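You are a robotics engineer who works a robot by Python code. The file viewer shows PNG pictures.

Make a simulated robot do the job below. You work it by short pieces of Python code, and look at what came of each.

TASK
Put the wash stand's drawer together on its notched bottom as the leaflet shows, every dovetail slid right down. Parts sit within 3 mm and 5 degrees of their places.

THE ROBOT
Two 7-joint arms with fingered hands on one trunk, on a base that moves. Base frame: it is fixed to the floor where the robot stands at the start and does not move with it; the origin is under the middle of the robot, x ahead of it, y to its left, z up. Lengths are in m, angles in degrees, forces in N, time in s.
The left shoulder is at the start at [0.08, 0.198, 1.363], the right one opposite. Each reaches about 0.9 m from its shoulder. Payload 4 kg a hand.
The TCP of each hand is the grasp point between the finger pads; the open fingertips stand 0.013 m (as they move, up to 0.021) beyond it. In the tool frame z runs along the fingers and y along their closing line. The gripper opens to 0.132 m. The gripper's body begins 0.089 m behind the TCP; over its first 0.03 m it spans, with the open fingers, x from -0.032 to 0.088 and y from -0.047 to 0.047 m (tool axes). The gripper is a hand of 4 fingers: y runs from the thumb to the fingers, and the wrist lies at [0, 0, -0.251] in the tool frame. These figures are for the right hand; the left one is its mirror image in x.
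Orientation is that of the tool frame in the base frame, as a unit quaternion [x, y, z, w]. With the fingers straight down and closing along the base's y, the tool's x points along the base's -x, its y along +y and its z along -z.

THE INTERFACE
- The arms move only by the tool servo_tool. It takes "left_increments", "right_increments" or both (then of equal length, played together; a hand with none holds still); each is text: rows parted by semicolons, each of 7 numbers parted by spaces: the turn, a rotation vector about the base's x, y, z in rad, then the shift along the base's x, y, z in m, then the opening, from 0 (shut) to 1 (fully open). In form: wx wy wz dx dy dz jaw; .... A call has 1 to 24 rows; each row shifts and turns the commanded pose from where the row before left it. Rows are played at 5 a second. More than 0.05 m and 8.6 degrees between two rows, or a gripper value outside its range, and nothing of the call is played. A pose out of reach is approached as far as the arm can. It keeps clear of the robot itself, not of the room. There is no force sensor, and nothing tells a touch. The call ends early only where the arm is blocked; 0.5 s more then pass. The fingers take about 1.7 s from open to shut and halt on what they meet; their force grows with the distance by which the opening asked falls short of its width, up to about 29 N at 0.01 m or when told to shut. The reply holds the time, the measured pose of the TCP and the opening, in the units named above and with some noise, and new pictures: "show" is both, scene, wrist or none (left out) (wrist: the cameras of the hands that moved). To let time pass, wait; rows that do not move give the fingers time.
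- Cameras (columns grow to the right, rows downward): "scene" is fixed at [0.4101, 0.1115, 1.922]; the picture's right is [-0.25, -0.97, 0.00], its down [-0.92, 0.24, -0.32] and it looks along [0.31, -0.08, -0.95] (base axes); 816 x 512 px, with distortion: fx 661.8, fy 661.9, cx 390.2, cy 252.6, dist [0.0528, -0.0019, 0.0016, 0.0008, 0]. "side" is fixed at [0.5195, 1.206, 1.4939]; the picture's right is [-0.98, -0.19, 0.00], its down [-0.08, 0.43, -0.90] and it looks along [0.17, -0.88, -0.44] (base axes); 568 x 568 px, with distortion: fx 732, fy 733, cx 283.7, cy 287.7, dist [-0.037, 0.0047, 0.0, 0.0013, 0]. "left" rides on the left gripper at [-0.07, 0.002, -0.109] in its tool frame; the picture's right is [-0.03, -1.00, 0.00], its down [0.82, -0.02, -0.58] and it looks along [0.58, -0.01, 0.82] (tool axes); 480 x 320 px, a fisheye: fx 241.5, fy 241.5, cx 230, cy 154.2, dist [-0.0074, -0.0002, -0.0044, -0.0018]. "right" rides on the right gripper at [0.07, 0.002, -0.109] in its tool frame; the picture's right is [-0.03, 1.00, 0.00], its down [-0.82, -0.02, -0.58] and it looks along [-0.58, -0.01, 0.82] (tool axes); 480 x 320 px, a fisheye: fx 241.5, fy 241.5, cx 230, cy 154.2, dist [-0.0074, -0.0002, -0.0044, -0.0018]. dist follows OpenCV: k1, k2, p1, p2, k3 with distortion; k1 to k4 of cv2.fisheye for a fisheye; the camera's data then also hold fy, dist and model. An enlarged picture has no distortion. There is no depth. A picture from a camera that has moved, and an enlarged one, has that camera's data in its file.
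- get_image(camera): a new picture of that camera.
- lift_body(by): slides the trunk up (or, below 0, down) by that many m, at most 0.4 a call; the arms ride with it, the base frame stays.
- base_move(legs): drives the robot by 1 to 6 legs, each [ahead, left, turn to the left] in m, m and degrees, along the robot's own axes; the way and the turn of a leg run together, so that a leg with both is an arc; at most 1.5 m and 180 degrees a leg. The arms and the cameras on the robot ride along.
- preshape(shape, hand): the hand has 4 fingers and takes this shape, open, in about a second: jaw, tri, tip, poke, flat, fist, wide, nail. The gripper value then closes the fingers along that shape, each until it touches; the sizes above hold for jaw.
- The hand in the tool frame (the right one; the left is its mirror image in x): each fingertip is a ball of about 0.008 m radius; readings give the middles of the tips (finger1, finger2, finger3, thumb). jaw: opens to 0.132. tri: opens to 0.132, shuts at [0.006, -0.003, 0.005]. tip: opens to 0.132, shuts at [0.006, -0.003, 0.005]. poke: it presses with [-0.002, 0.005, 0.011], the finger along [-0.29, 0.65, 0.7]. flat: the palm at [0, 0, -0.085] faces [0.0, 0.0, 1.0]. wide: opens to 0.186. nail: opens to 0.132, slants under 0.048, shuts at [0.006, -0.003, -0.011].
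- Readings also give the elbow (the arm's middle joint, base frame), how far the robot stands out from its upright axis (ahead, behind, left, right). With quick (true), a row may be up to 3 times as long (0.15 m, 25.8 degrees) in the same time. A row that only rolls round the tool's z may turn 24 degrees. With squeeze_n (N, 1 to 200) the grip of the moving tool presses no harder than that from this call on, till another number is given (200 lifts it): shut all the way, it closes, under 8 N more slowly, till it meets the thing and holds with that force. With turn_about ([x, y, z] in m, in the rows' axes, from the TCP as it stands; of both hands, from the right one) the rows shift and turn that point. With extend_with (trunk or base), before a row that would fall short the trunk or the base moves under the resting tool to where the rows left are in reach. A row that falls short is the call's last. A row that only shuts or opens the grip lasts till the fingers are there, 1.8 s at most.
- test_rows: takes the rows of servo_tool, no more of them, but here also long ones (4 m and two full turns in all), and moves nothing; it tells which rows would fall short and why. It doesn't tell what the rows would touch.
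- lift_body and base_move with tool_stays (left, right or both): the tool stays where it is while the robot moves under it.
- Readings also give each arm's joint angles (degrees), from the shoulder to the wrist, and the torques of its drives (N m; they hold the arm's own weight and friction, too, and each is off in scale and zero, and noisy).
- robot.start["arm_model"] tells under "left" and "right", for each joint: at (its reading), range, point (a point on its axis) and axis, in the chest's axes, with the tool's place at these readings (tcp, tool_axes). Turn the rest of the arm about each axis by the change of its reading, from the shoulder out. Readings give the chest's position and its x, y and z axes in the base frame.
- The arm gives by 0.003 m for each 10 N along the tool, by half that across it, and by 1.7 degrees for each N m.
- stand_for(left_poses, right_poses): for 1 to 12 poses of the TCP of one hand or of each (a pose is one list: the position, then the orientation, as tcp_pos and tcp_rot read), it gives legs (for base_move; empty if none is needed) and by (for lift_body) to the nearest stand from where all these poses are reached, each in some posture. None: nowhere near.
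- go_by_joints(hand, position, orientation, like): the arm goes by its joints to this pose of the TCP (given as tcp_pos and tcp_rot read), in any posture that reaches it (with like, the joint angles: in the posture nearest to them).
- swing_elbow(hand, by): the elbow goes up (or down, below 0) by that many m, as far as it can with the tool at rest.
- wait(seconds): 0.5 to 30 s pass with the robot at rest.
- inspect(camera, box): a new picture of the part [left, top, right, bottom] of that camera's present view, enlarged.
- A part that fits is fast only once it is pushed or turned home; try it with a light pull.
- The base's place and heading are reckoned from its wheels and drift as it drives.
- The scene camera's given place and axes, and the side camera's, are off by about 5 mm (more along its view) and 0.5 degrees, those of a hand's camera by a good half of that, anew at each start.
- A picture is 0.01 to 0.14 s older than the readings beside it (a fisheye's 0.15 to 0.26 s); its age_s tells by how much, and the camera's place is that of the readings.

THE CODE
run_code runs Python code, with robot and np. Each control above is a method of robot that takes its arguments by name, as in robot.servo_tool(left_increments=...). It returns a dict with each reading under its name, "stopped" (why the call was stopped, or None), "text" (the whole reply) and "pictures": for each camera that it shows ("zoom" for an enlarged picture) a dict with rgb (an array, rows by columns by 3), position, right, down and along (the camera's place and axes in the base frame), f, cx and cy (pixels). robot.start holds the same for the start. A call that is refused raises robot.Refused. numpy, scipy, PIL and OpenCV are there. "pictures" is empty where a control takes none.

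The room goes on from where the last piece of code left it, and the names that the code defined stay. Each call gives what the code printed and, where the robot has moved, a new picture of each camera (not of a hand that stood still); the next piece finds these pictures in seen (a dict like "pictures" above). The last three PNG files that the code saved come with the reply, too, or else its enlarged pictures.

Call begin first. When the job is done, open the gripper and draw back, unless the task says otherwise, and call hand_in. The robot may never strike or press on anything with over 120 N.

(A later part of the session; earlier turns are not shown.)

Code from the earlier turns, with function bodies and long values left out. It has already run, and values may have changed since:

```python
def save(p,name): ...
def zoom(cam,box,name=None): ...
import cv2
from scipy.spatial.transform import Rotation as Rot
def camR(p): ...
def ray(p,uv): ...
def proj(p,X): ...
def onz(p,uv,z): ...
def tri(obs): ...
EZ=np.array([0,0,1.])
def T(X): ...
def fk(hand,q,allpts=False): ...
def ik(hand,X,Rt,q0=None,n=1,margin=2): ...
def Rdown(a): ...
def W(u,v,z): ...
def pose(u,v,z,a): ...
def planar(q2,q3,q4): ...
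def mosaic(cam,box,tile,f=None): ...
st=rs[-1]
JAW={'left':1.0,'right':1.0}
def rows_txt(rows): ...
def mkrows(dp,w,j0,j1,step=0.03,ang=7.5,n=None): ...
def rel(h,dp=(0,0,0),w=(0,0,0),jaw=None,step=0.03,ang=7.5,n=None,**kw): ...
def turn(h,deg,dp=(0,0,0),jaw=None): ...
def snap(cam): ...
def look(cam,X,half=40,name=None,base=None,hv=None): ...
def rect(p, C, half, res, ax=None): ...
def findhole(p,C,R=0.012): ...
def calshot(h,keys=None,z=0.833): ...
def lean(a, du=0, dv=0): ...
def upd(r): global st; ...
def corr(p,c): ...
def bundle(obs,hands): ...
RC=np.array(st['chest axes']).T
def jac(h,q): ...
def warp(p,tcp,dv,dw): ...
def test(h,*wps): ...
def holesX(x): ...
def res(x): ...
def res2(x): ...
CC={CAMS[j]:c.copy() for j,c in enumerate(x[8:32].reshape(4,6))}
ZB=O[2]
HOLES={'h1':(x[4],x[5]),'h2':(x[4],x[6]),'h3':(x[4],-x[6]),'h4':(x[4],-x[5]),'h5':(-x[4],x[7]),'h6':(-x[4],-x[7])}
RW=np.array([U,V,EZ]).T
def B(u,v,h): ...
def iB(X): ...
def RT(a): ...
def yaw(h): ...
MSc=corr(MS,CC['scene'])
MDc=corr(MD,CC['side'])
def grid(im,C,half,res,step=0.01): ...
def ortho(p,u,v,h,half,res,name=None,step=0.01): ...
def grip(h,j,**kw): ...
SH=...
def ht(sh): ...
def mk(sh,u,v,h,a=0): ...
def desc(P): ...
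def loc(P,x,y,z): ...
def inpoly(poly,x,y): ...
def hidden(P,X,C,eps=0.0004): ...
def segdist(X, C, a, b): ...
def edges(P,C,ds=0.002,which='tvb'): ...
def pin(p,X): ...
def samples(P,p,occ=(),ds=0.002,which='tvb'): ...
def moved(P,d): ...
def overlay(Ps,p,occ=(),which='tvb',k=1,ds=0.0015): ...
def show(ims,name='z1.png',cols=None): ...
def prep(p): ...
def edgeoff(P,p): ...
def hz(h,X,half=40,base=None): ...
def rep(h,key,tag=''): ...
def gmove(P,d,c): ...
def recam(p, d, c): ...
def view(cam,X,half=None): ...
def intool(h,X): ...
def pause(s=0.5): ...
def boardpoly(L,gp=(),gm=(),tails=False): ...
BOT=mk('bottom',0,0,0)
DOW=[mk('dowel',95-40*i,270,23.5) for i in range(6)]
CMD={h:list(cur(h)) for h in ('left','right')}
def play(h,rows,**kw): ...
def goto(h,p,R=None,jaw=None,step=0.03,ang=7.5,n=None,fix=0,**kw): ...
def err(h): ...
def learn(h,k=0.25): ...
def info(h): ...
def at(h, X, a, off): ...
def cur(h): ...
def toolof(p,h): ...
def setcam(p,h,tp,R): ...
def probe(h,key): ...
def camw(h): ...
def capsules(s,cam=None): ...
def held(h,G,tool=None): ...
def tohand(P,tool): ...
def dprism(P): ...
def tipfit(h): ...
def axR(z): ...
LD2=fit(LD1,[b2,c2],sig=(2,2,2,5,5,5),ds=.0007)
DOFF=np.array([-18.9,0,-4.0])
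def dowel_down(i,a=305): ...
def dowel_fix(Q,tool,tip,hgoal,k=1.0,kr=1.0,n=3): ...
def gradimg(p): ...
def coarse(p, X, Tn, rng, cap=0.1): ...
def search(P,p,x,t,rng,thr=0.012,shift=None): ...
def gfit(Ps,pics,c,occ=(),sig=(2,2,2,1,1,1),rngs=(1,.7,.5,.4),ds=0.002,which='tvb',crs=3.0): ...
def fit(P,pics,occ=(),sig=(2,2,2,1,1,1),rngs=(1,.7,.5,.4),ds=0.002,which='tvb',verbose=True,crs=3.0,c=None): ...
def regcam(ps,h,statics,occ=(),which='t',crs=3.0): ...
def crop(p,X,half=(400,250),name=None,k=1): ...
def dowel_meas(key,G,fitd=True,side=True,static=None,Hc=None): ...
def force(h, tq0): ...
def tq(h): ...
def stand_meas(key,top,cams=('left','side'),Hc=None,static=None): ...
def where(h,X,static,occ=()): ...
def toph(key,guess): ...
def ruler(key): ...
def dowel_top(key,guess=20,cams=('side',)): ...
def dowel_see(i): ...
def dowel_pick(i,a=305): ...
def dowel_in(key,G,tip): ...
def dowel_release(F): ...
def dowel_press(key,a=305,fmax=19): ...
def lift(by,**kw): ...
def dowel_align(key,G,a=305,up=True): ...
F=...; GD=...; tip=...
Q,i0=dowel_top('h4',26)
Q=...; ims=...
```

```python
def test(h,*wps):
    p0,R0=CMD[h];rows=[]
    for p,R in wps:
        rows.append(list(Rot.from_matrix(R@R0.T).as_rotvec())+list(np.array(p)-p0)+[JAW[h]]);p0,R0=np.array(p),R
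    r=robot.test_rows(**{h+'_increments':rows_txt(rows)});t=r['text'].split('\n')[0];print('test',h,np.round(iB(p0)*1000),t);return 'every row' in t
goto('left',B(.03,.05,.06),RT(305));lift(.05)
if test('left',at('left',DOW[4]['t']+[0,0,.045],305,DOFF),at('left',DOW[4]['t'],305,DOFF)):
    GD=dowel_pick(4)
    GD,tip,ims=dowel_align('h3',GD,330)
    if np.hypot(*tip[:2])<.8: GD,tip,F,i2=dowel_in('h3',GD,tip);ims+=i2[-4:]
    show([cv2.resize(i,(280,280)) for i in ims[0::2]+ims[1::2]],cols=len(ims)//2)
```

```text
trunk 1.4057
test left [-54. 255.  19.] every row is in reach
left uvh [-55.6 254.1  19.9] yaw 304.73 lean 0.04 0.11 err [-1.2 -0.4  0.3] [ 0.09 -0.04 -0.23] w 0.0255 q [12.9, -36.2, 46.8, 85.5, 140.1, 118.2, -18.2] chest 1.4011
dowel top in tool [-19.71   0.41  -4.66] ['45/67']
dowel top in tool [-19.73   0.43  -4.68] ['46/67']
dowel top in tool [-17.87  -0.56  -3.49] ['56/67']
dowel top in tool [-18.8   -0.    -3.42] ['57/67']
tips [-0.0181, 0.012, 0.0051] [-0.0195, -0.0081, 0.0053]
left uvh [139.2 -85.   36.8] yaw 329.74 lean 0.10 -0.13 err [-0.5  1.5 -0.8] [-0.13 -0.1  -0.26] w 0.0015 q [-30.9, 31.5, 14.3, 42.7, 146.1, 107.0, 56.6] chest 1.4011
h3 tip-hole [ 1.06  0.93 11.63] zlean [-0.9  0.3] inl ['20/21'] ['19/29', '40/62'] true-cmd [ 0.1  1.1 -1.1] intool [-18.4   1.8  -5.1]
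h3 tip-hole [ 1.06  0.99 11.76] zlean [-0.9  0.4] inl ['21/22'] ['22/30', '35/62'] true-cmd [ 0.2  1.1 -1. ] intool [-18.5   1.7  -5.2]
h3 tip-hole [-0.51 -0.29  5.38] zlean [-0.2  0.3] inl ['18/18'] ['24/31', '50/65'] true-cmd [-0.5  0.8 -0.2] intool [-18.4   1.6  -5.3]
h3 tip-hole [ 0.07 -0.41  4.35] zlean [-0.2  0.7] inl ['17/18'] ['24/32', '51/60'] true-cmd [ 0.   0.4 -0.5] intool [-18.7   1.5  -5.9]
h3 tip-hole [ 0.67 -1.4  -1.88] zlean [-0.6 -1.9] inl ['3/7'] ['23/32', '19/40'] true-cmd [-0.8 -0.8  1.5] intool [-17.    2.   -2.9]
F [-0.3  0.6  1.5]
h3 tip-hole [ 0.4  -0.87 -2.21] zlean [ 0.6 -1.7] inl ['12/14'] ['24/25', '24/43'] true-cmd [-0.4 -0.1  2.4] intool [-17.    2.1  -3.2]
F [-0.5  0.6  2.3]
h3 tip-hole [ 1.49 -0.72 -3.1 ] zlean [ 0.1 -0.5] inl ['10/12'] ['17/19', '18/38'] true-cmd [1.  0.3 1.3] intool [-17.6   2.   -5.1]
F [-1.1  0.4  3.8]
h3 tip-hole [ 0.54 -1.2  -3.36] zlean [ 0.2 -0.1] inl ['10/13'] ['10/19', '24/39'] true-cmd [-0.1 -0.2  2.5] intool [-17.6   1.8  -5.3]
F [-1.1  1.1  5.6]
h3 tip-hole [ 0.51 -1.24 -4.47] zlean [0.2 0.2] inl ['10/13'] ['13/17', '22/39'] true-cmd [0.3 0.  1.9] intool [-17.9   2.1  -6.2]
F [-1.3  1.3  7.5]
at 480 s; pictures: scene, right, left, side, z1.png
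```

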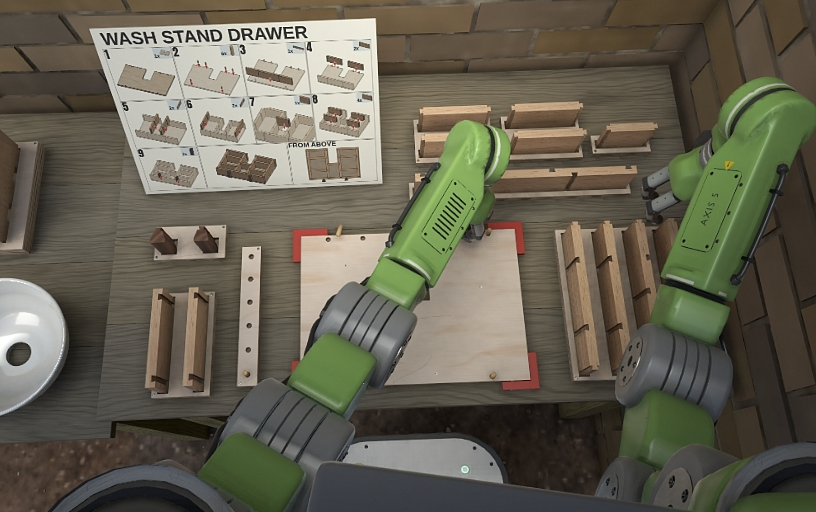

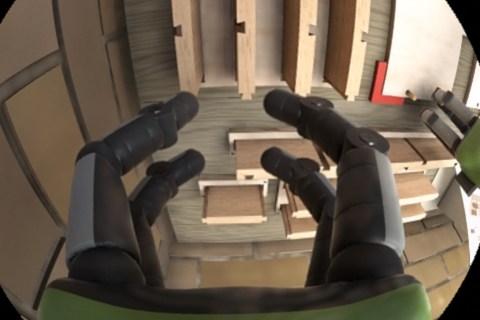

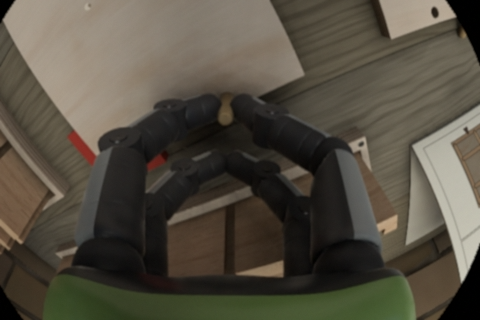

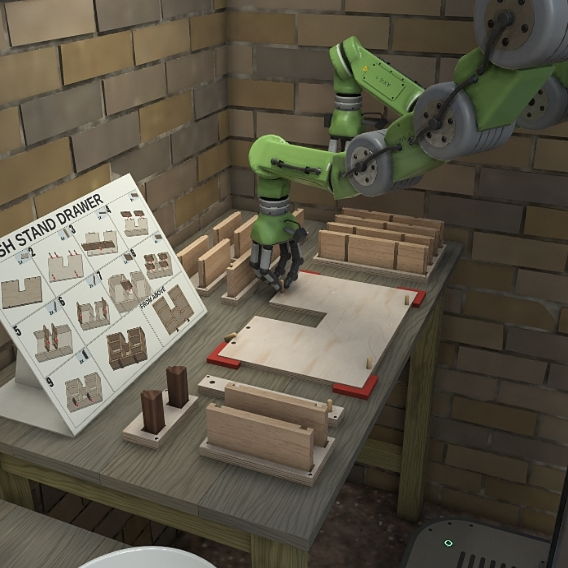

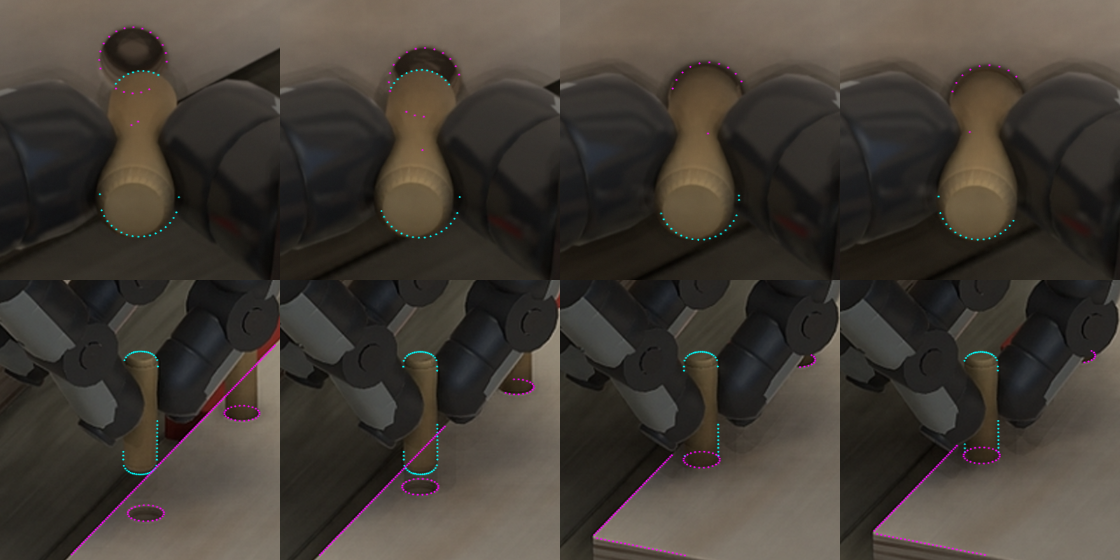

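```python
dowel_release(F);pause();Q,i0=dowel_top('h3',26)
if abs(iB(Q['t'])[2]-.0255)<.003:
    Q,ims=dowel_press('h3',330)
    goto('left',B(.0,.0,.08),RT(350));pause()
    b2=view('side',B(.14,.12,-.005));c2=view('scene',B(.14,.12,-.005))
    LD=fit(LD2,[b2,c2],sig=(2,2,2,5,5,5),occ=[BOT]);print(iB(loc(LD,0,0,-30))*1000,LD['R'][:,2]@RW)
    show(i0+ims+[overlay([LD],crop(x,LD['t'],(80,110),k=2)) for x in (b2,c2)])
else: show(i0)
```

```text
h3 top [-0.12 -0.03 25.69] zlean [-0.4 -0.1] ['76/87']
top in tool [-18.8   0.5  19. ] ['37/39'] [-18.9    0.24  13.  ]
press [np.float64(3.6), np.float64(9.0), np.float64(11.7), np.float64(10.0), np.float64(12.4), np.float64(15.9), np.float64(19.2)] cmd h 21.5
h3 top [ 0.07  0.05 19.7 ] zlean [0. 0.] ['60/69']
dowel top uvh [126.43 121.73   7.56] yaw -0.41 zlean(u,v) -46.27 8.66 | sd [0.12 0.1  0.09] [2.9  0.62 2.21] | in ['88/107', '64/108']
[150.6542 117.1953  -9.5436] [-0.8076  0.1511  0.5701]
at 503 s; pictures: scene, left, side, z1.png
```

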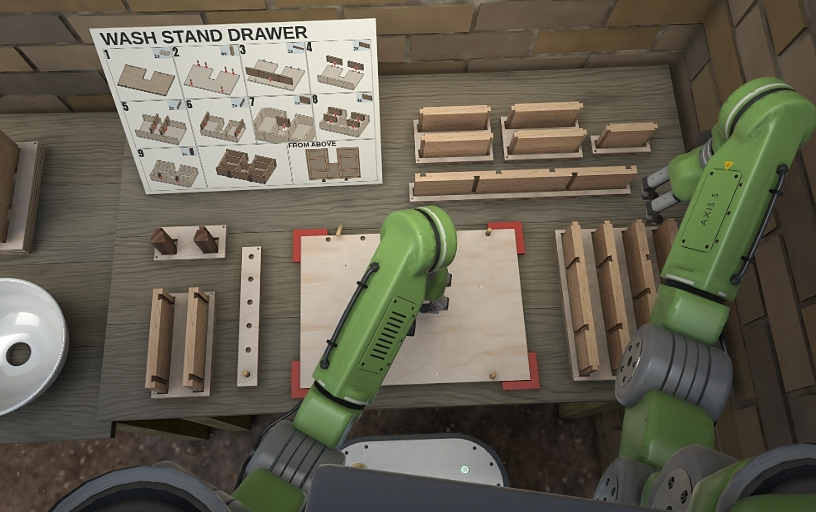

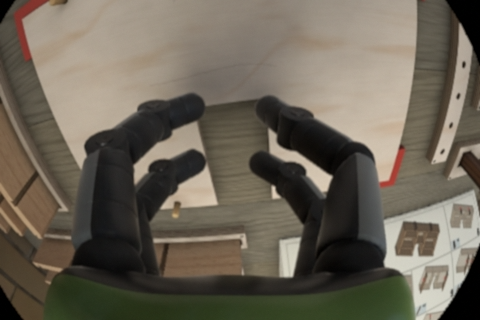

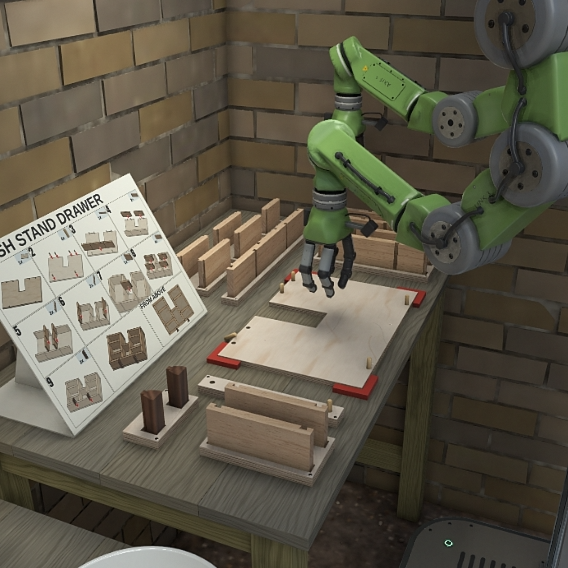

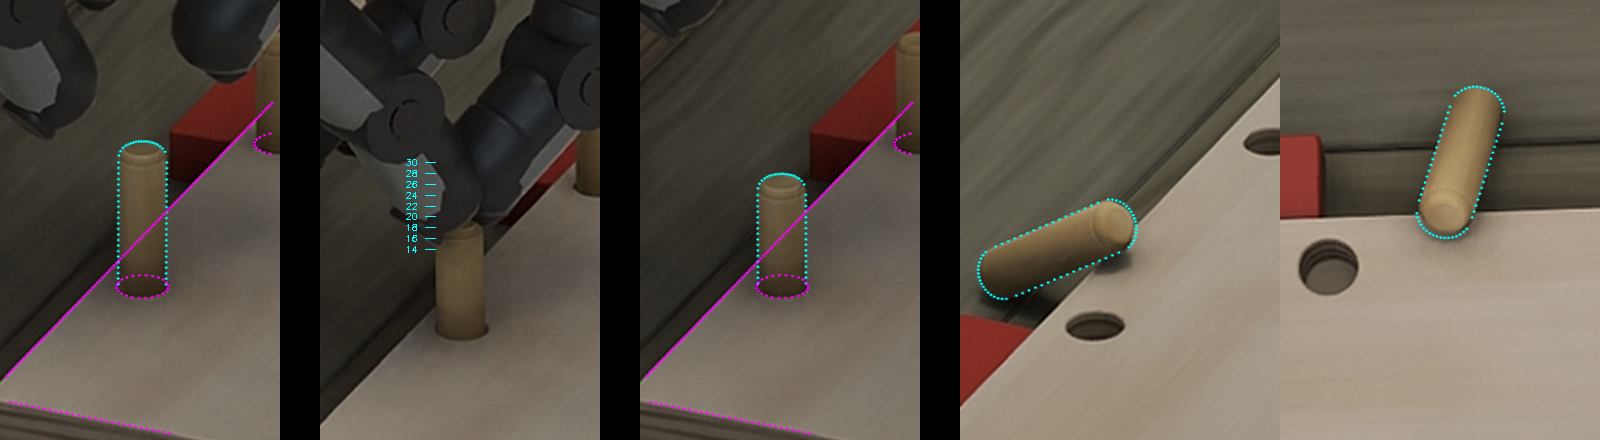

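```python
RED=dict(sh='red',t=B(0,0,-.002),R=RW);SH['red']=np.array([(.085,.1865),(.1305,.1865),(.1305,.1405),(.1425,.1405),(.1425,.1985),(.085,.1985)])
RED['H']=.012
Q=fit(RED,[MSc,MDc],which='t',occ=[BOT],sig=(2,2,3,.01,.01,.01))
show([overlay([Q],crop(MSc,B(.125,.15,0),(150,150),k=2),which='t'),overlay([Q],crop(MDc,B(.125,.15,0),(150,150),k=2),which='t')])
def RTl(a,b):
    # yaw a, then the fingers leaned by b degrees toward the tool's +x
    return RT(a)@Rot.from_euler('y',b,degrees=True).as_matrix()
PIN=np.array([17.8,0,5.0]);C=loc(LD,0,0,-17);print(iB(C)*1000)
for dz in (0,):
    test('left',at('left',C+[0,0,.06],RTl(355,-23),PIN),at('left',C,RTl(355,-23),PIN))
for key,a in [('h2',0),('h2',330),('h1',0),('h1',30),('h1',330)]:
    Hc=B(*HOLES[key],0);print(key,a);test('left',at('left',Hc+[0,0,.08],RTl(a,0),PIN),at('left',Hc+[0,0,.06],RTl(a,78),PIN),at('left',Hc+[0,0,.009],RTl(a,78),PIN))
```

```text
red top uvh [ 0.88  1.09 -1.44] yaw 0.00 zlean(u,v) -0.00 0.00 | sd [0.08 0.06 0.09] [0.01 0.01 0.01] | in ['54/108', '70/108']
[140.1557 119.1598  -2.1327]
test left [126. 120.   9.] every row is in reach
h2 0
test left [114.  79.  -7.] left hand would fall short: row 2, 3 (row 2: joint 7 at its end (1 is at the shoulder); short by 0.003 m and 5.0 degrees; another posture of the arm reaches the last pose; with extend_with the robot looks for a place from which the rows are in reach)
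h2 330
test left [115.  83.  -7.] left hand would fall short: row 2, 3 (row 2: joint 5 at its end (1 is at the shoulder); short by 0.026 m and 47.0 degrees; another posture of the arm reaches the last pose; with extend_with the robot looks for a place from which the rows are in reach)
h1 0
test left [114. 139.  -7.] left hand would fall short: row 2, 3 (row 2: joint 7 at its end (1 is at the shoulder); short by 0.003 m and 5.0 degrees; another posture of the arm reaches the last pose; with extend_with the robot looks for a place from which the rows are in reach)
h1 30
test left [115. 134.  -7.] left hand would fall short: row 3 (row 3: joint 7 at its end (1 is at the shoulder); short by 0.052 m and 0.0 degrees; another posture of the arm reaches the last pose; with extend_with the robot looks for a place from which the rows are in reach)
h1 330
test left [115. 143.  -7.] left hand would fall short: row 2, 3 (row 2: joint 5 at its end (1 is at the shoulder); short by 0.027 m and 50.0 degrees; another posture of the arm reaches the last pose; with extend_with the robot looks for a place from which the rows are in reach)
at 503 s; pictures: scene, side, z1.png
```

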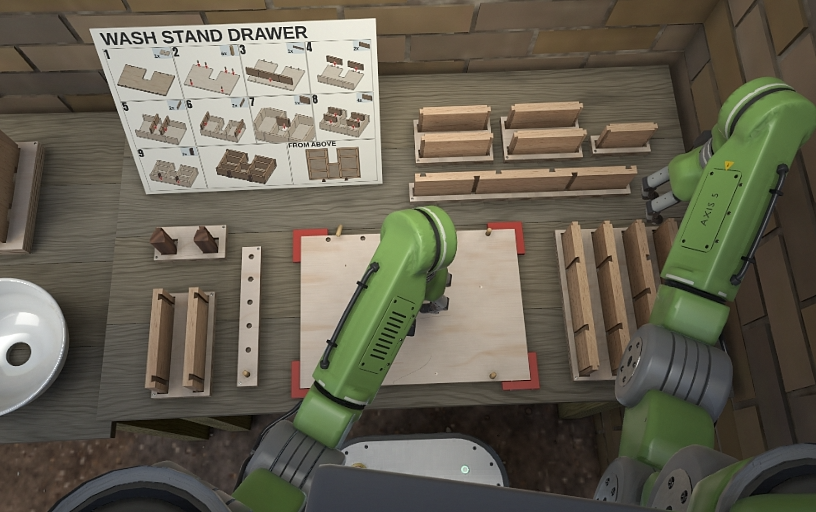

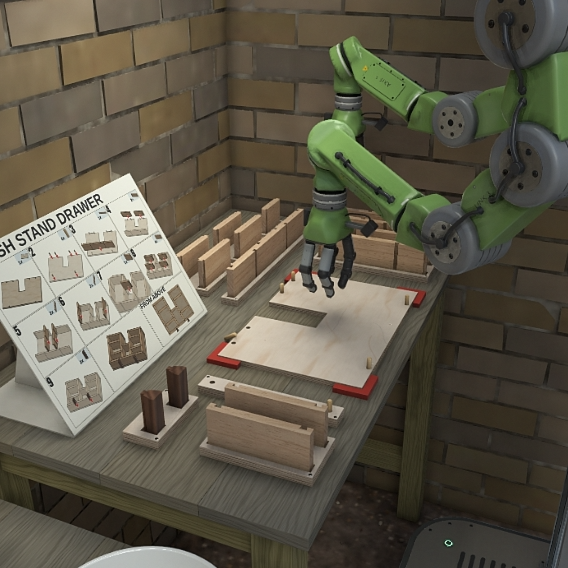

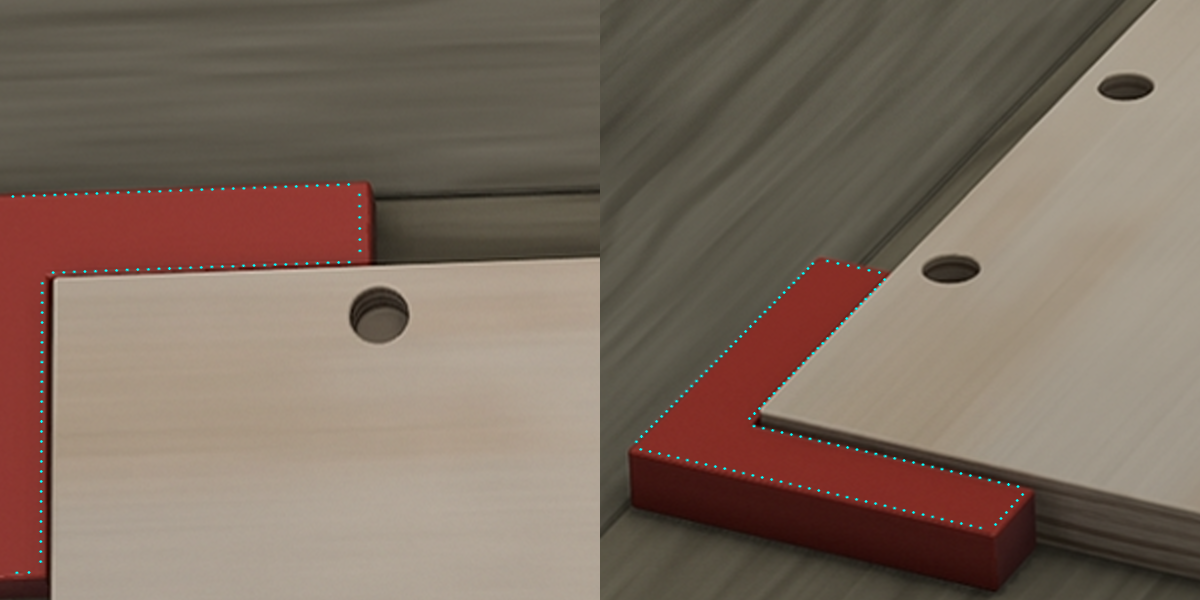

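```python
for key,a in [('h2',200),('h2',215),('h1',205),('h1',220)]:
    Hc=B(*HOLES[key],0);print(key,a)
    test('left',at('left',C+[0,0,.08],RTl(355,0),PIN),at('left',B(.05,.1,.08),RTl(280,0),PIN),at('left',B(.05,.1,.08),RTl(a,-10),PIN),at('left',Hc+[0,0,.07],RTl(a,-45),PIN),at('left',Hc+[0,0,.05],RTl(a,-78),PIN),at('left',Hc+[0,0,.009],RTl(a,-78),PIN))
ch=np.array(st['chest position'])
for key,a in [('h2',200),('h1',205)]:
    p_,R_=at('left',B(*HOLES[key],.009),RTl(a,-78),PIN)
    for q in ik('left',RC.T@(p_-ch),RC.T@R_,[-25,-20,20,40,150,60,-70],n=4):
        ps=fk('left',q,True)[2];print(np.round(q),[np.round(iB(ch+RC@x)*1000).tolist() for x in ps[2:6]])
```

```text
h2 200
test left [121.  78.  27.] every row is in reach
h2 215
test left [122.  78.  27.] every row is in reach
h1 205
test left [121. 138.  27.] every row is in reach
h1 220
test left [122. 138.  27.] every row is in reach
[-43. -19.  47.  29.  65.  72.  12.] [[-362.0, 230.0, 409.0], [-281.0, 154.0, 278.0], [-236.0, 112.0, 194.0], [-110.0, -6.0, 80.0]]
[-43. -14.  30.  47.  69.  71.   5.] [[-353.0, 221.0, 406.0], [-295.0, 167.0, 253.0], [-244.0, 120.0, 176.0], [-110.0, -6.0, 80.0]]
[-36. -17.  28.  53.  69.  69.   5.] [[-363.0, 222.0, 408.0], [-310.0, 184.0, 249.0], [-252.0, 142.0, 173.0], [-101.0, 34.0, 80.0]]
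[-36.  -7.   3.  71.  71.  69.   1.] [[-339.0, 204.0, 402.0], [-318.0, 190.0, 232.0], [-257.0, 146.0, 160.0], [-101.0, 34.0, 80.0]]
[-36.  -2.  -7.  77.  72.  69.   0.] [[-327.0, 196.0, 400.0], [-320.0, 191.0, 229.0], [-257.0, 146.0, 158.0], [-101.0, 34.0, 80.0]]
at 503 s; pictures: scene, side
```

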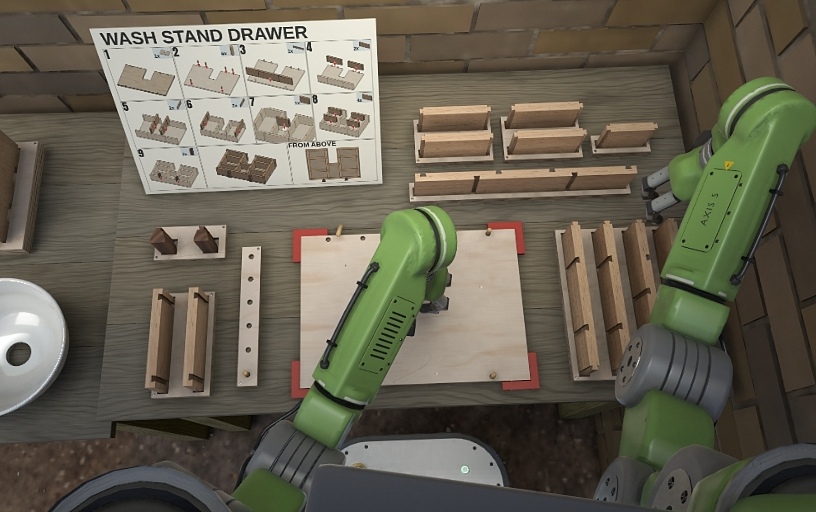

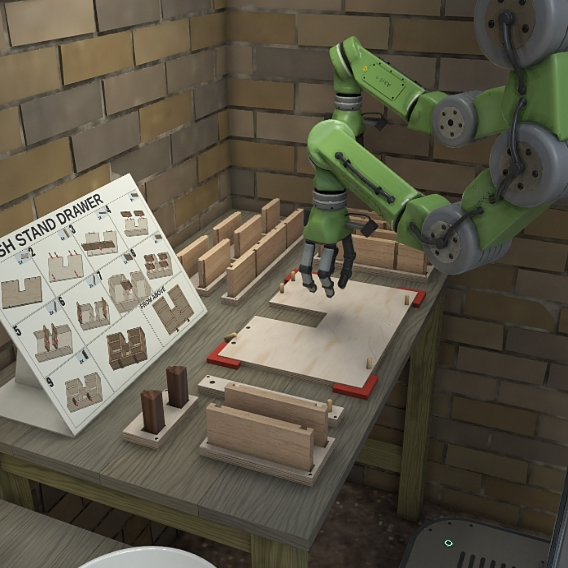

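```python
grip('left',.105)
RP=RTl(355,-23);PIN=np.array([17.6,0,5.0])
goto('left',*at('left',C+[0,0,.06],RP,PIN),ang=5);goto('left',*at('left',C+[0,0,.014],RP,PIN),step=.01);pause();info('left')
def lean_meas():
    p=view('left',C,45);q=view('side',C)
    (p,),d,inl=regcam([p],'left',[BOT,LD],which='t');tool=toolof(p,'left')
    e=(C-tool[0])@tool[1]*1000-PIN;print(inl,'target-pinch in tool',np.round(e,2),'in uvh',np.round(tool[1]@e@RW,2),st['left_fingertips'])
    return e,tool,[overlay([LD,BOT],crop(p,C,(200,200),k=1.2),which='t'),overlay([LD],crop(q,C+[0,0,.01],(160,160),k=1.5))]
e,tool,ims=lean_meas();show(ims)
```

```text
left uvh [127.2 118.7  23.4] yaw 355.07 lean -22.18 1.90 err [ 1.3 -1.7  0. ] [-0.03 -0.13  0.08] w 0.0148 q [-8.4, 42.0, 5.5, 30.1, 137.6, 124.7, 49.7] chest 1.4009
['41/43', '1/108'] target-pinch in tool [ 4.53  0.11 14.37] in uvh [ -1.38   0.02 -15.  ] [[-0.0178, 0.0148, 0.0046], [0.0184, 0.0152, 0.0052], [0.0182, -0.015, 0.0054], [-0.0176, -0.0149, 0.0059]]
at 509 s; pictures: scene, left, side, z1.png
```

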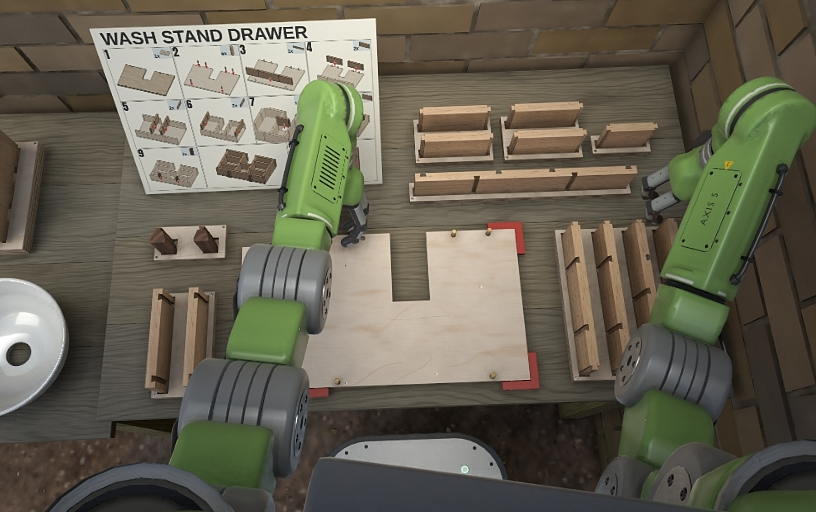

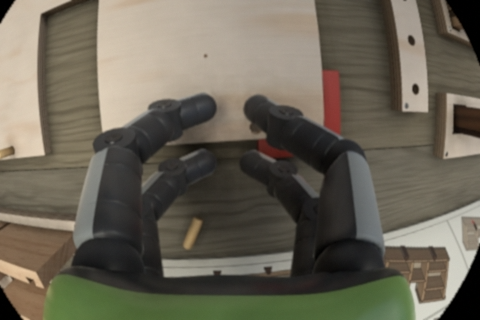

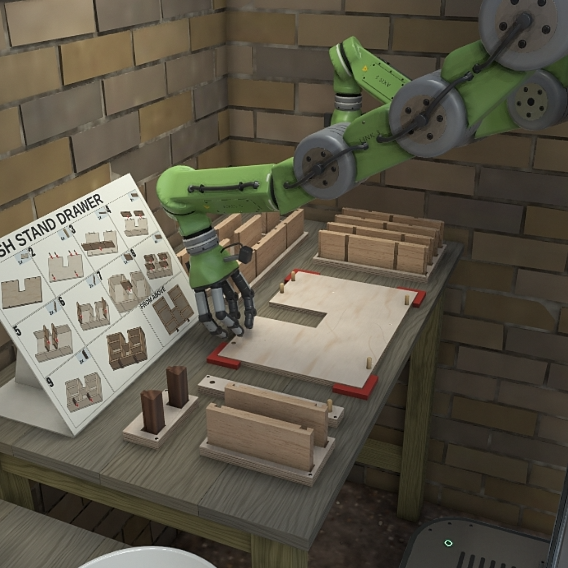

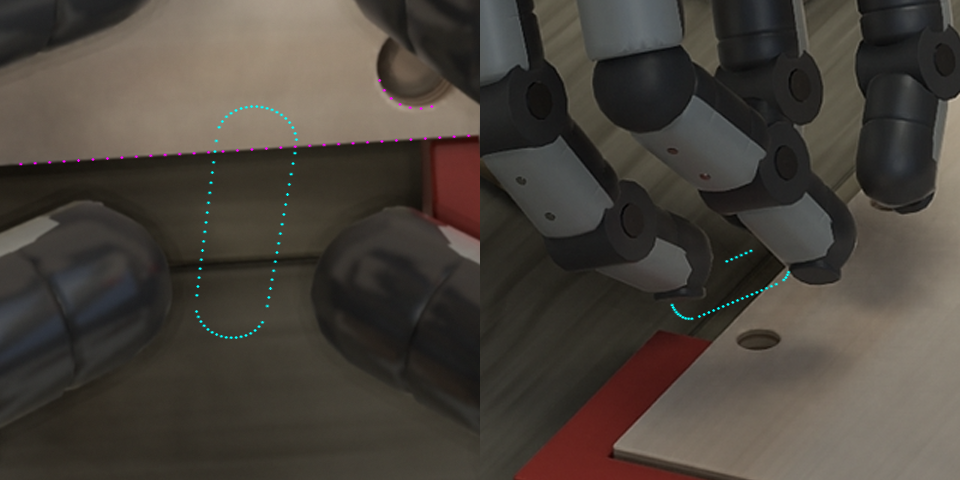

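```python
b0=snap('left');Xd=onz(corr(b0,CC['left']),(192,233),ZB-.010);print(iB(Xd)*1000)
goto('left',*at('left',C+[0,0,.06],RP,PIN));goto('left',B(.0,.0,.08),RT(350),ang=5);pause(2)
b2=view('side',Xd);c2=view('scene',Xd);show([b2['rgb'],c2['rgb']])
```

```text
[202.8521  86.6842 -10.    ]
at 513 s; pictures: scene, left, side, z1.png
```

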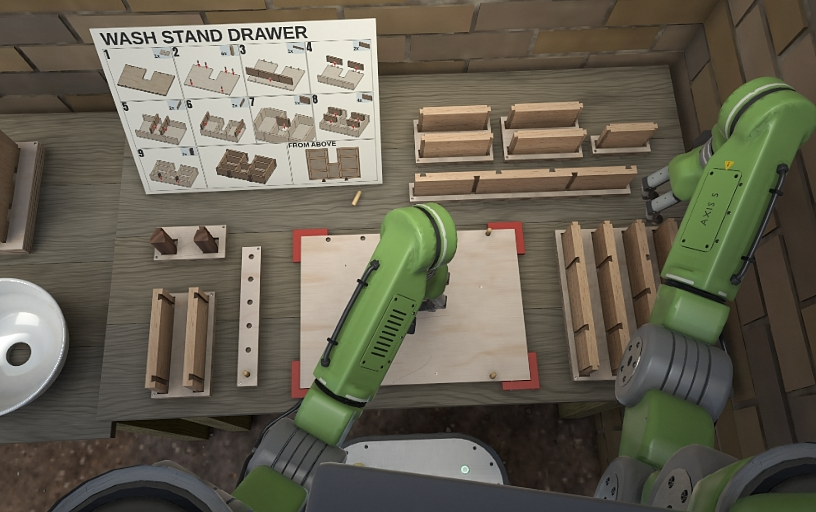

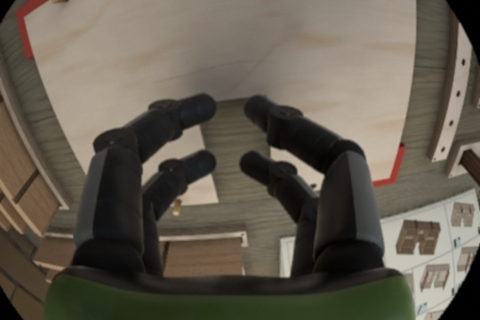

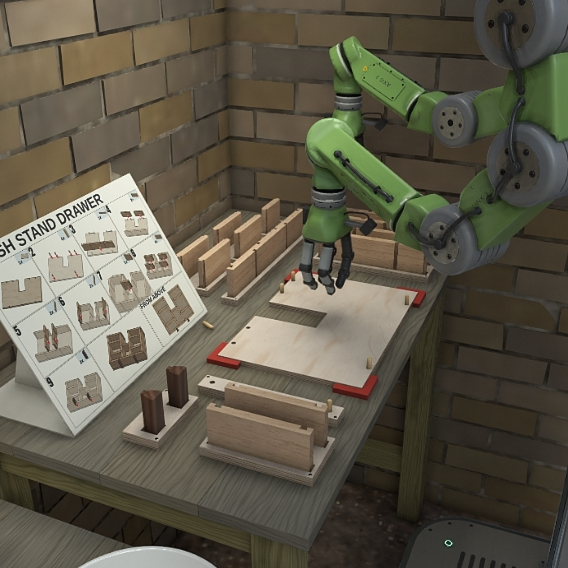

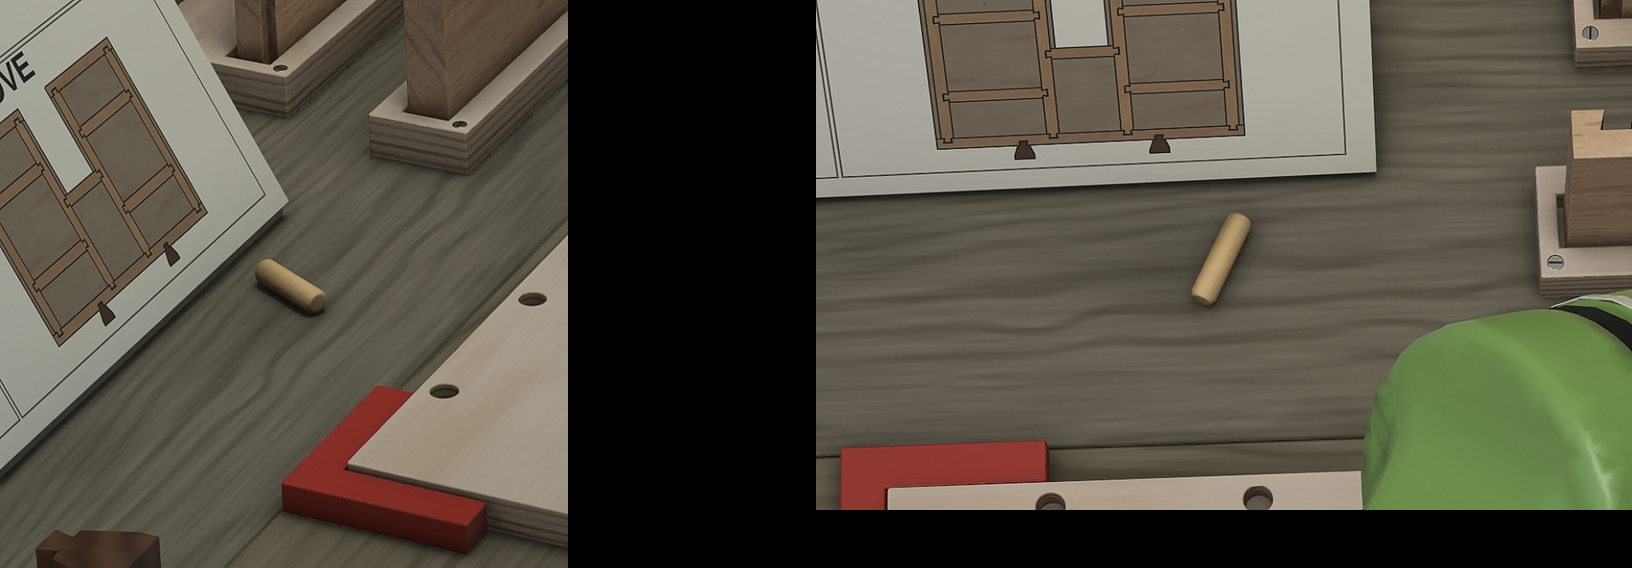

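```python
X1,e1=tri([(b2,(319,302)),(c2,(1202-816,299))]);X2,e2=tri([(b2,(262,268)),(c2,(1240-816,218))])
zz=(X1-X2)/np.linalg.norm(X1-X2);LD=dict(sh='dowel',t=(X1+X2)/2+zz*.015,R=axR(zz));LD=fit(LD,[b2,c2],sig=(2,2,2,5,5,5));LD=fit(LD,[b2,c2],sig=(2,2,2,5,5,5))
print(iB(LD['t'])*1000,iB(loc(LD,0,0,-30))*1000);dz=-LD['R'][:,2]@RW;AZ=np.degrees(np.arctan2(dz[1],dz[0]))%360;print(AZ)
lift(-.04)
upd(robot.preshape(shape='nail',hand='left'));JAW['left']=1;grip('left',.14);pause(1);print(st['left_width'],st['left_fingertips'])
C=loc(LD,0,0,-8);PIN=np.array([17.6,0,-7.0])
goto('left',*at('left',C+[0,0,.09],AZ,PIN),step=.02);pause();info('left')
goto('left',*at('left',C+[0,0,.05],AZ,PIN),step=.008);pause();learn('left')
goto('left',*at('left',C+[0,0,.022],AZ,PIN),step=.005);pause();learn('left');info('left')
def lean_meas():
    p=view('left',C,45);q=view('side',C)
    Q=fit(LD,[p],sig=(2,2,.5,.2,.2,2),verbose=False);tool=toolof(p,'left')
    e=(loc(Q,0,0,-8)-tool[0])@tool[1]*1000-PIN;print(Q['inl'],'target-pinch in tool',np.round(e,2),st['left_fingertips'])
    return e,tool,[overlay([Q],crop(p,C,(200,200),k=1.2),which='t'),overlay([LD],crop(q,C+[0,0,.02],(240,240),k=1))]
e,tool,ims=lean_meas();show(ims)
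```

```text
dowel top uvh [187.82  94.83  -7.49] yaw -109.52 zlean(u,v) -51.61 24.88 | sd [0.08 0.08 0.12] [1.53 0.84 0.28] | in ['97/108', '86/112']
dowel top uvh [187.88  94.89  -7.39] yaw -110.85 zlean(u,v) -51.50 25.09 | sd [0.08 0.08 0.12] [1.57 0.9  0.28] | in ['97/108', '78/110']
[187.8811  94.8866  -7.3893] [214.849   81.7512  -7.8303]
334.03055972040585
trunk 1.3625
0.0178 [[-0.018, 0.017, -0.0106], [0.0179, 0.0171, -0.0111], [0.0179, -0.0173, -0.0112], [-0.0178, -0.0184, -0.0114]]
left uvh [179.   99.8  73.6] yaw 333.91 lean 0.01 0.11 err [-0.3  0.7 -1.9] [ 0.11 -0.01 -0.12] w 0.0178 q [-10.5, 18.2, 31.4, 54.1, 132.8, 130.3, 27.3] chest 1.3619
left uvh [177.9 100.2   6.4] yaw 333.91 lean 0.01 0.11 err [-1.   0.9 -0.8] [ 0.09 -0.01 -0.09] w 0.0178 q [-10.4, 21.8, 20.8, 51.3, 141.9, 115.0, 36.3] chest 1.3619
['107/109'] target-pinch in tool [ 1.21  1.58 22.59] [[-0.018, 0.017, -0.0106], [0.0179, 0.0171, -0.0111], [0.0179, -0.0173, -0.0112], [-0.0178, -0.0184, -0.0114]]
at 527 s; pictures: scene, right, left, side, z1.png
```

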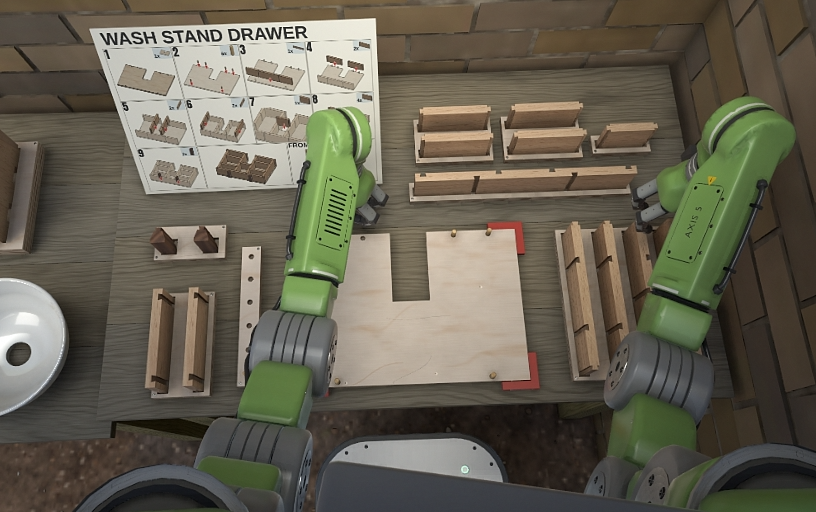

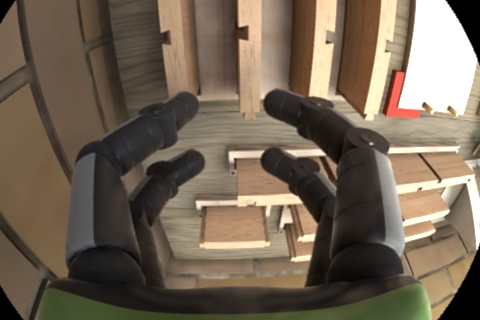

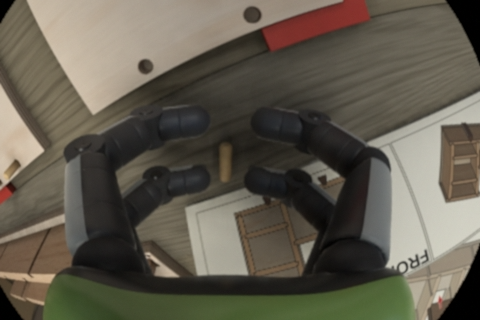

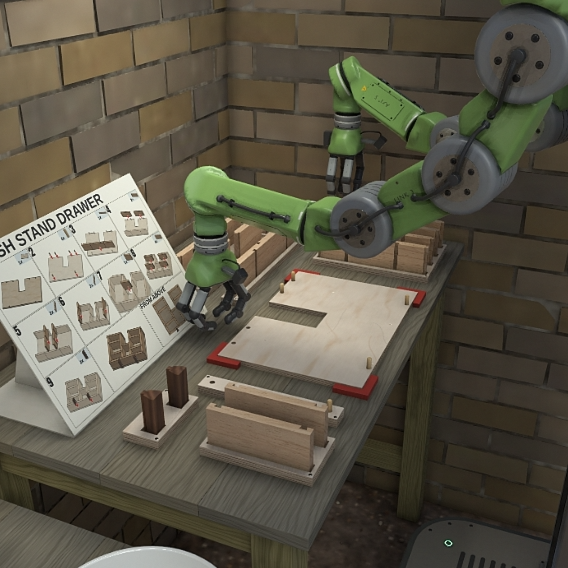

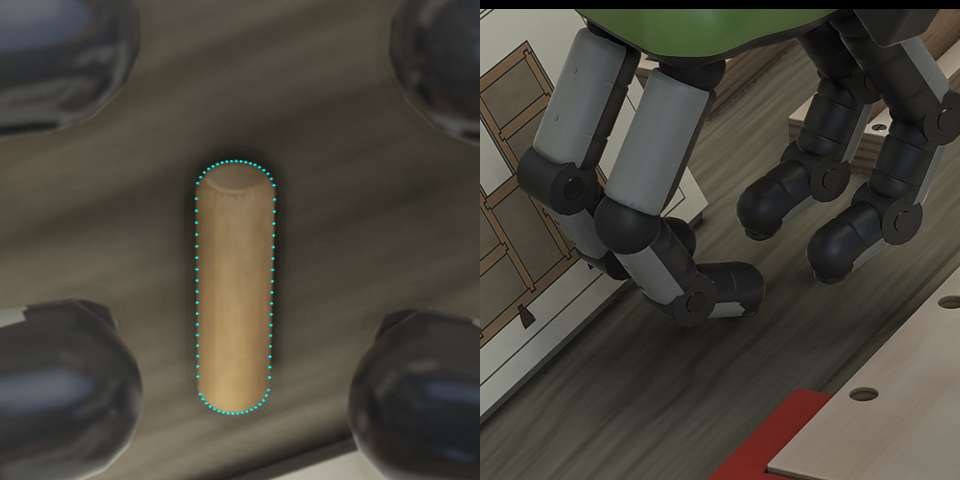

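```python
rel('left',CMD['left'][1]@np.array([e[0],e[1],0])/1000-EZ*.012,n=5);pause();tq0=tq('left')
e,tool,ims=lean_meas()
rel('left',CMD['left'][1]@np.array([e[0]*.7,e[1]*.7,0])/1000-EZ*.004,n=3);pause()
for k in range(7):
    rel('left',-EZ*.0015,n=1);pause();F=force('left',tq0);print('F',np.round(F,1),'cmd h %.1f'%(iB(CMD['left'][0])[2]*1000))
    if F[2]>2: break
e,tool,i2=lean_meas();show(ims+i2,cols=2)
```

```text
['107/108'] target-pinch in tool [ 0.1  -0.54 10.72] [[-0.018, 0.017, -0.0106], [0.0179, 0.0171, -0.0111], [0.0179, -0.0173, -0.0112], [-0.0178, -0.0184, -0.0114]]
F [-0.3  0.2  0.5] cmd h -10.3
F [-0.3  0.   0.2] cmd h -11.8
F [-0.4  0.1  0.4] cmd h -13.3
F [-0.5  0.2  1.7] cmd h -14.8
F [-2.1  0.   5.4] cmd h -16.3
['107/108'] target-pinch in tool [1.07 0.36 0.79] [[-0.018, 0.017, -0.0106], [0.0179, 0.0171, -0.0111], [0.0179, -0.0173, -0.0112], [-0.0181, -0.0169, -0.0113]]
at 536 s; pictures: scene, left, side, z1.png
```

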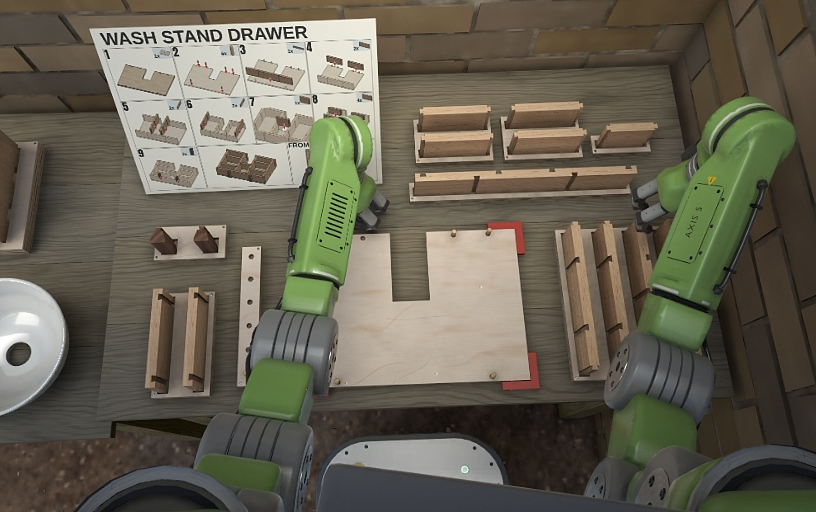

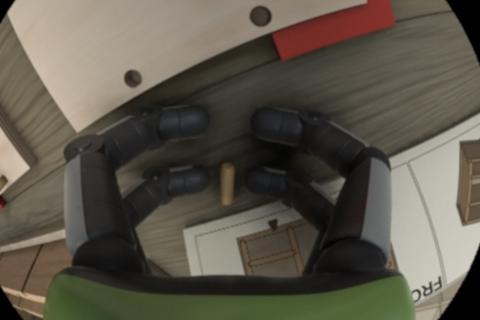

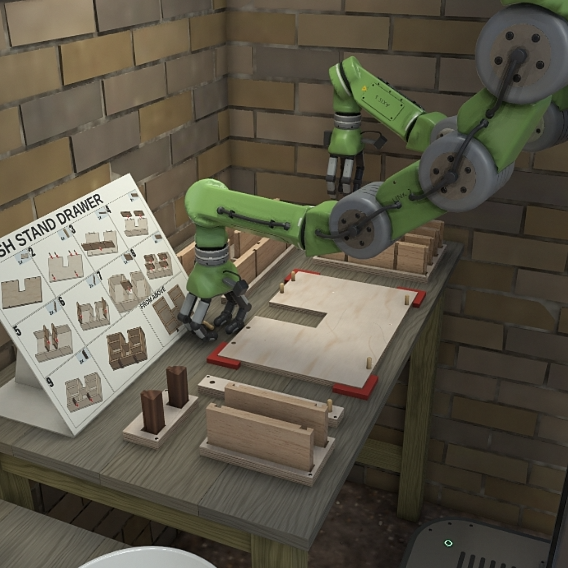

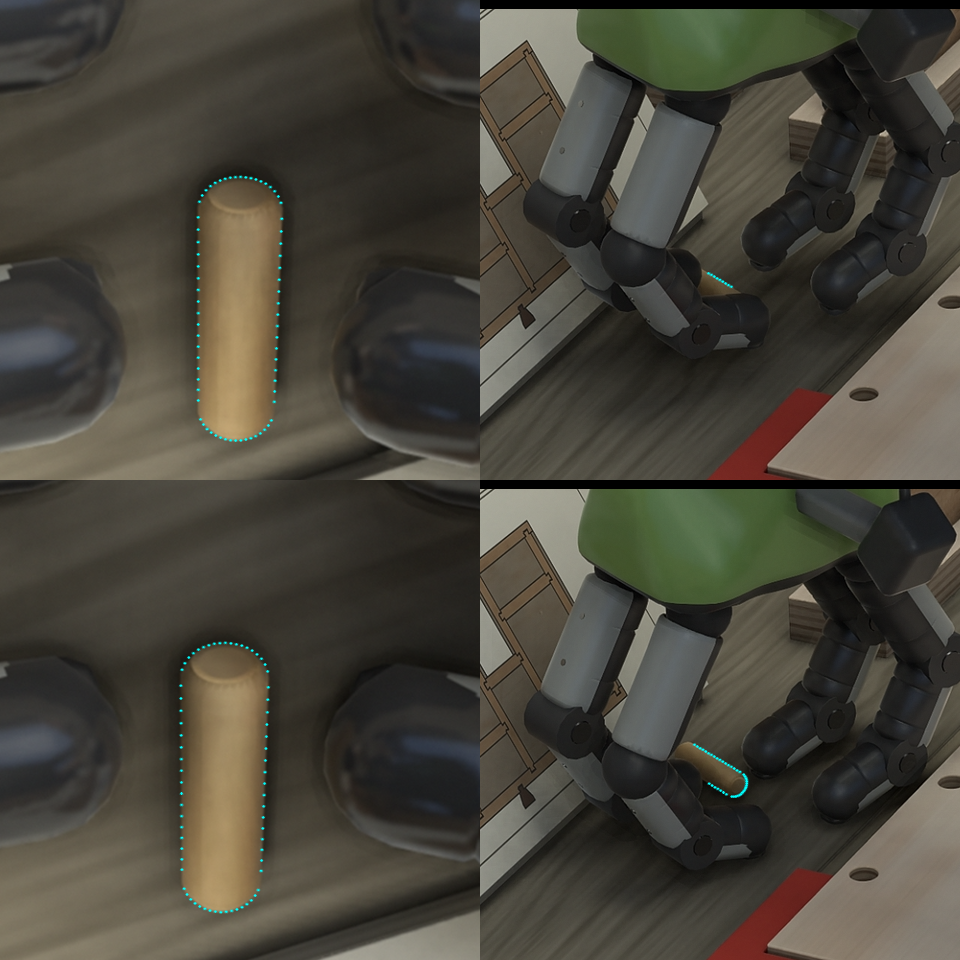

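```python
grip('left',0,squeeze_n=5);pause();print(st['left_width'],st['left_fingertips']);a=view('left',C,45)
rel('left',EZ*.04,step=.008);pause();print(st['left_width'],st['left_fingertips'])
b=view('left',C+[0,0,.04],45);c=view('side',C+[0,0,.04]);show([a['rgb'],b['rgb'],c['rgb']])
```

```text
0.0004 [[-0.0181, 0.0051, -0.0108], [0.0187, 0.0111, -0.0113], [0.0182, -0.0114, -0.0102], [-0.0184, -0.0071, -0.0111]]
0.0006 [[-0.0178, 0.0046, -0.0122], [0.0184, 0.0084, -0.0106], [0.0182, -0.009, -0.0114], [-0.0183, -0.0074, -0.0118]]
at 539 s; pictures: scene, left, side, z1.png
```

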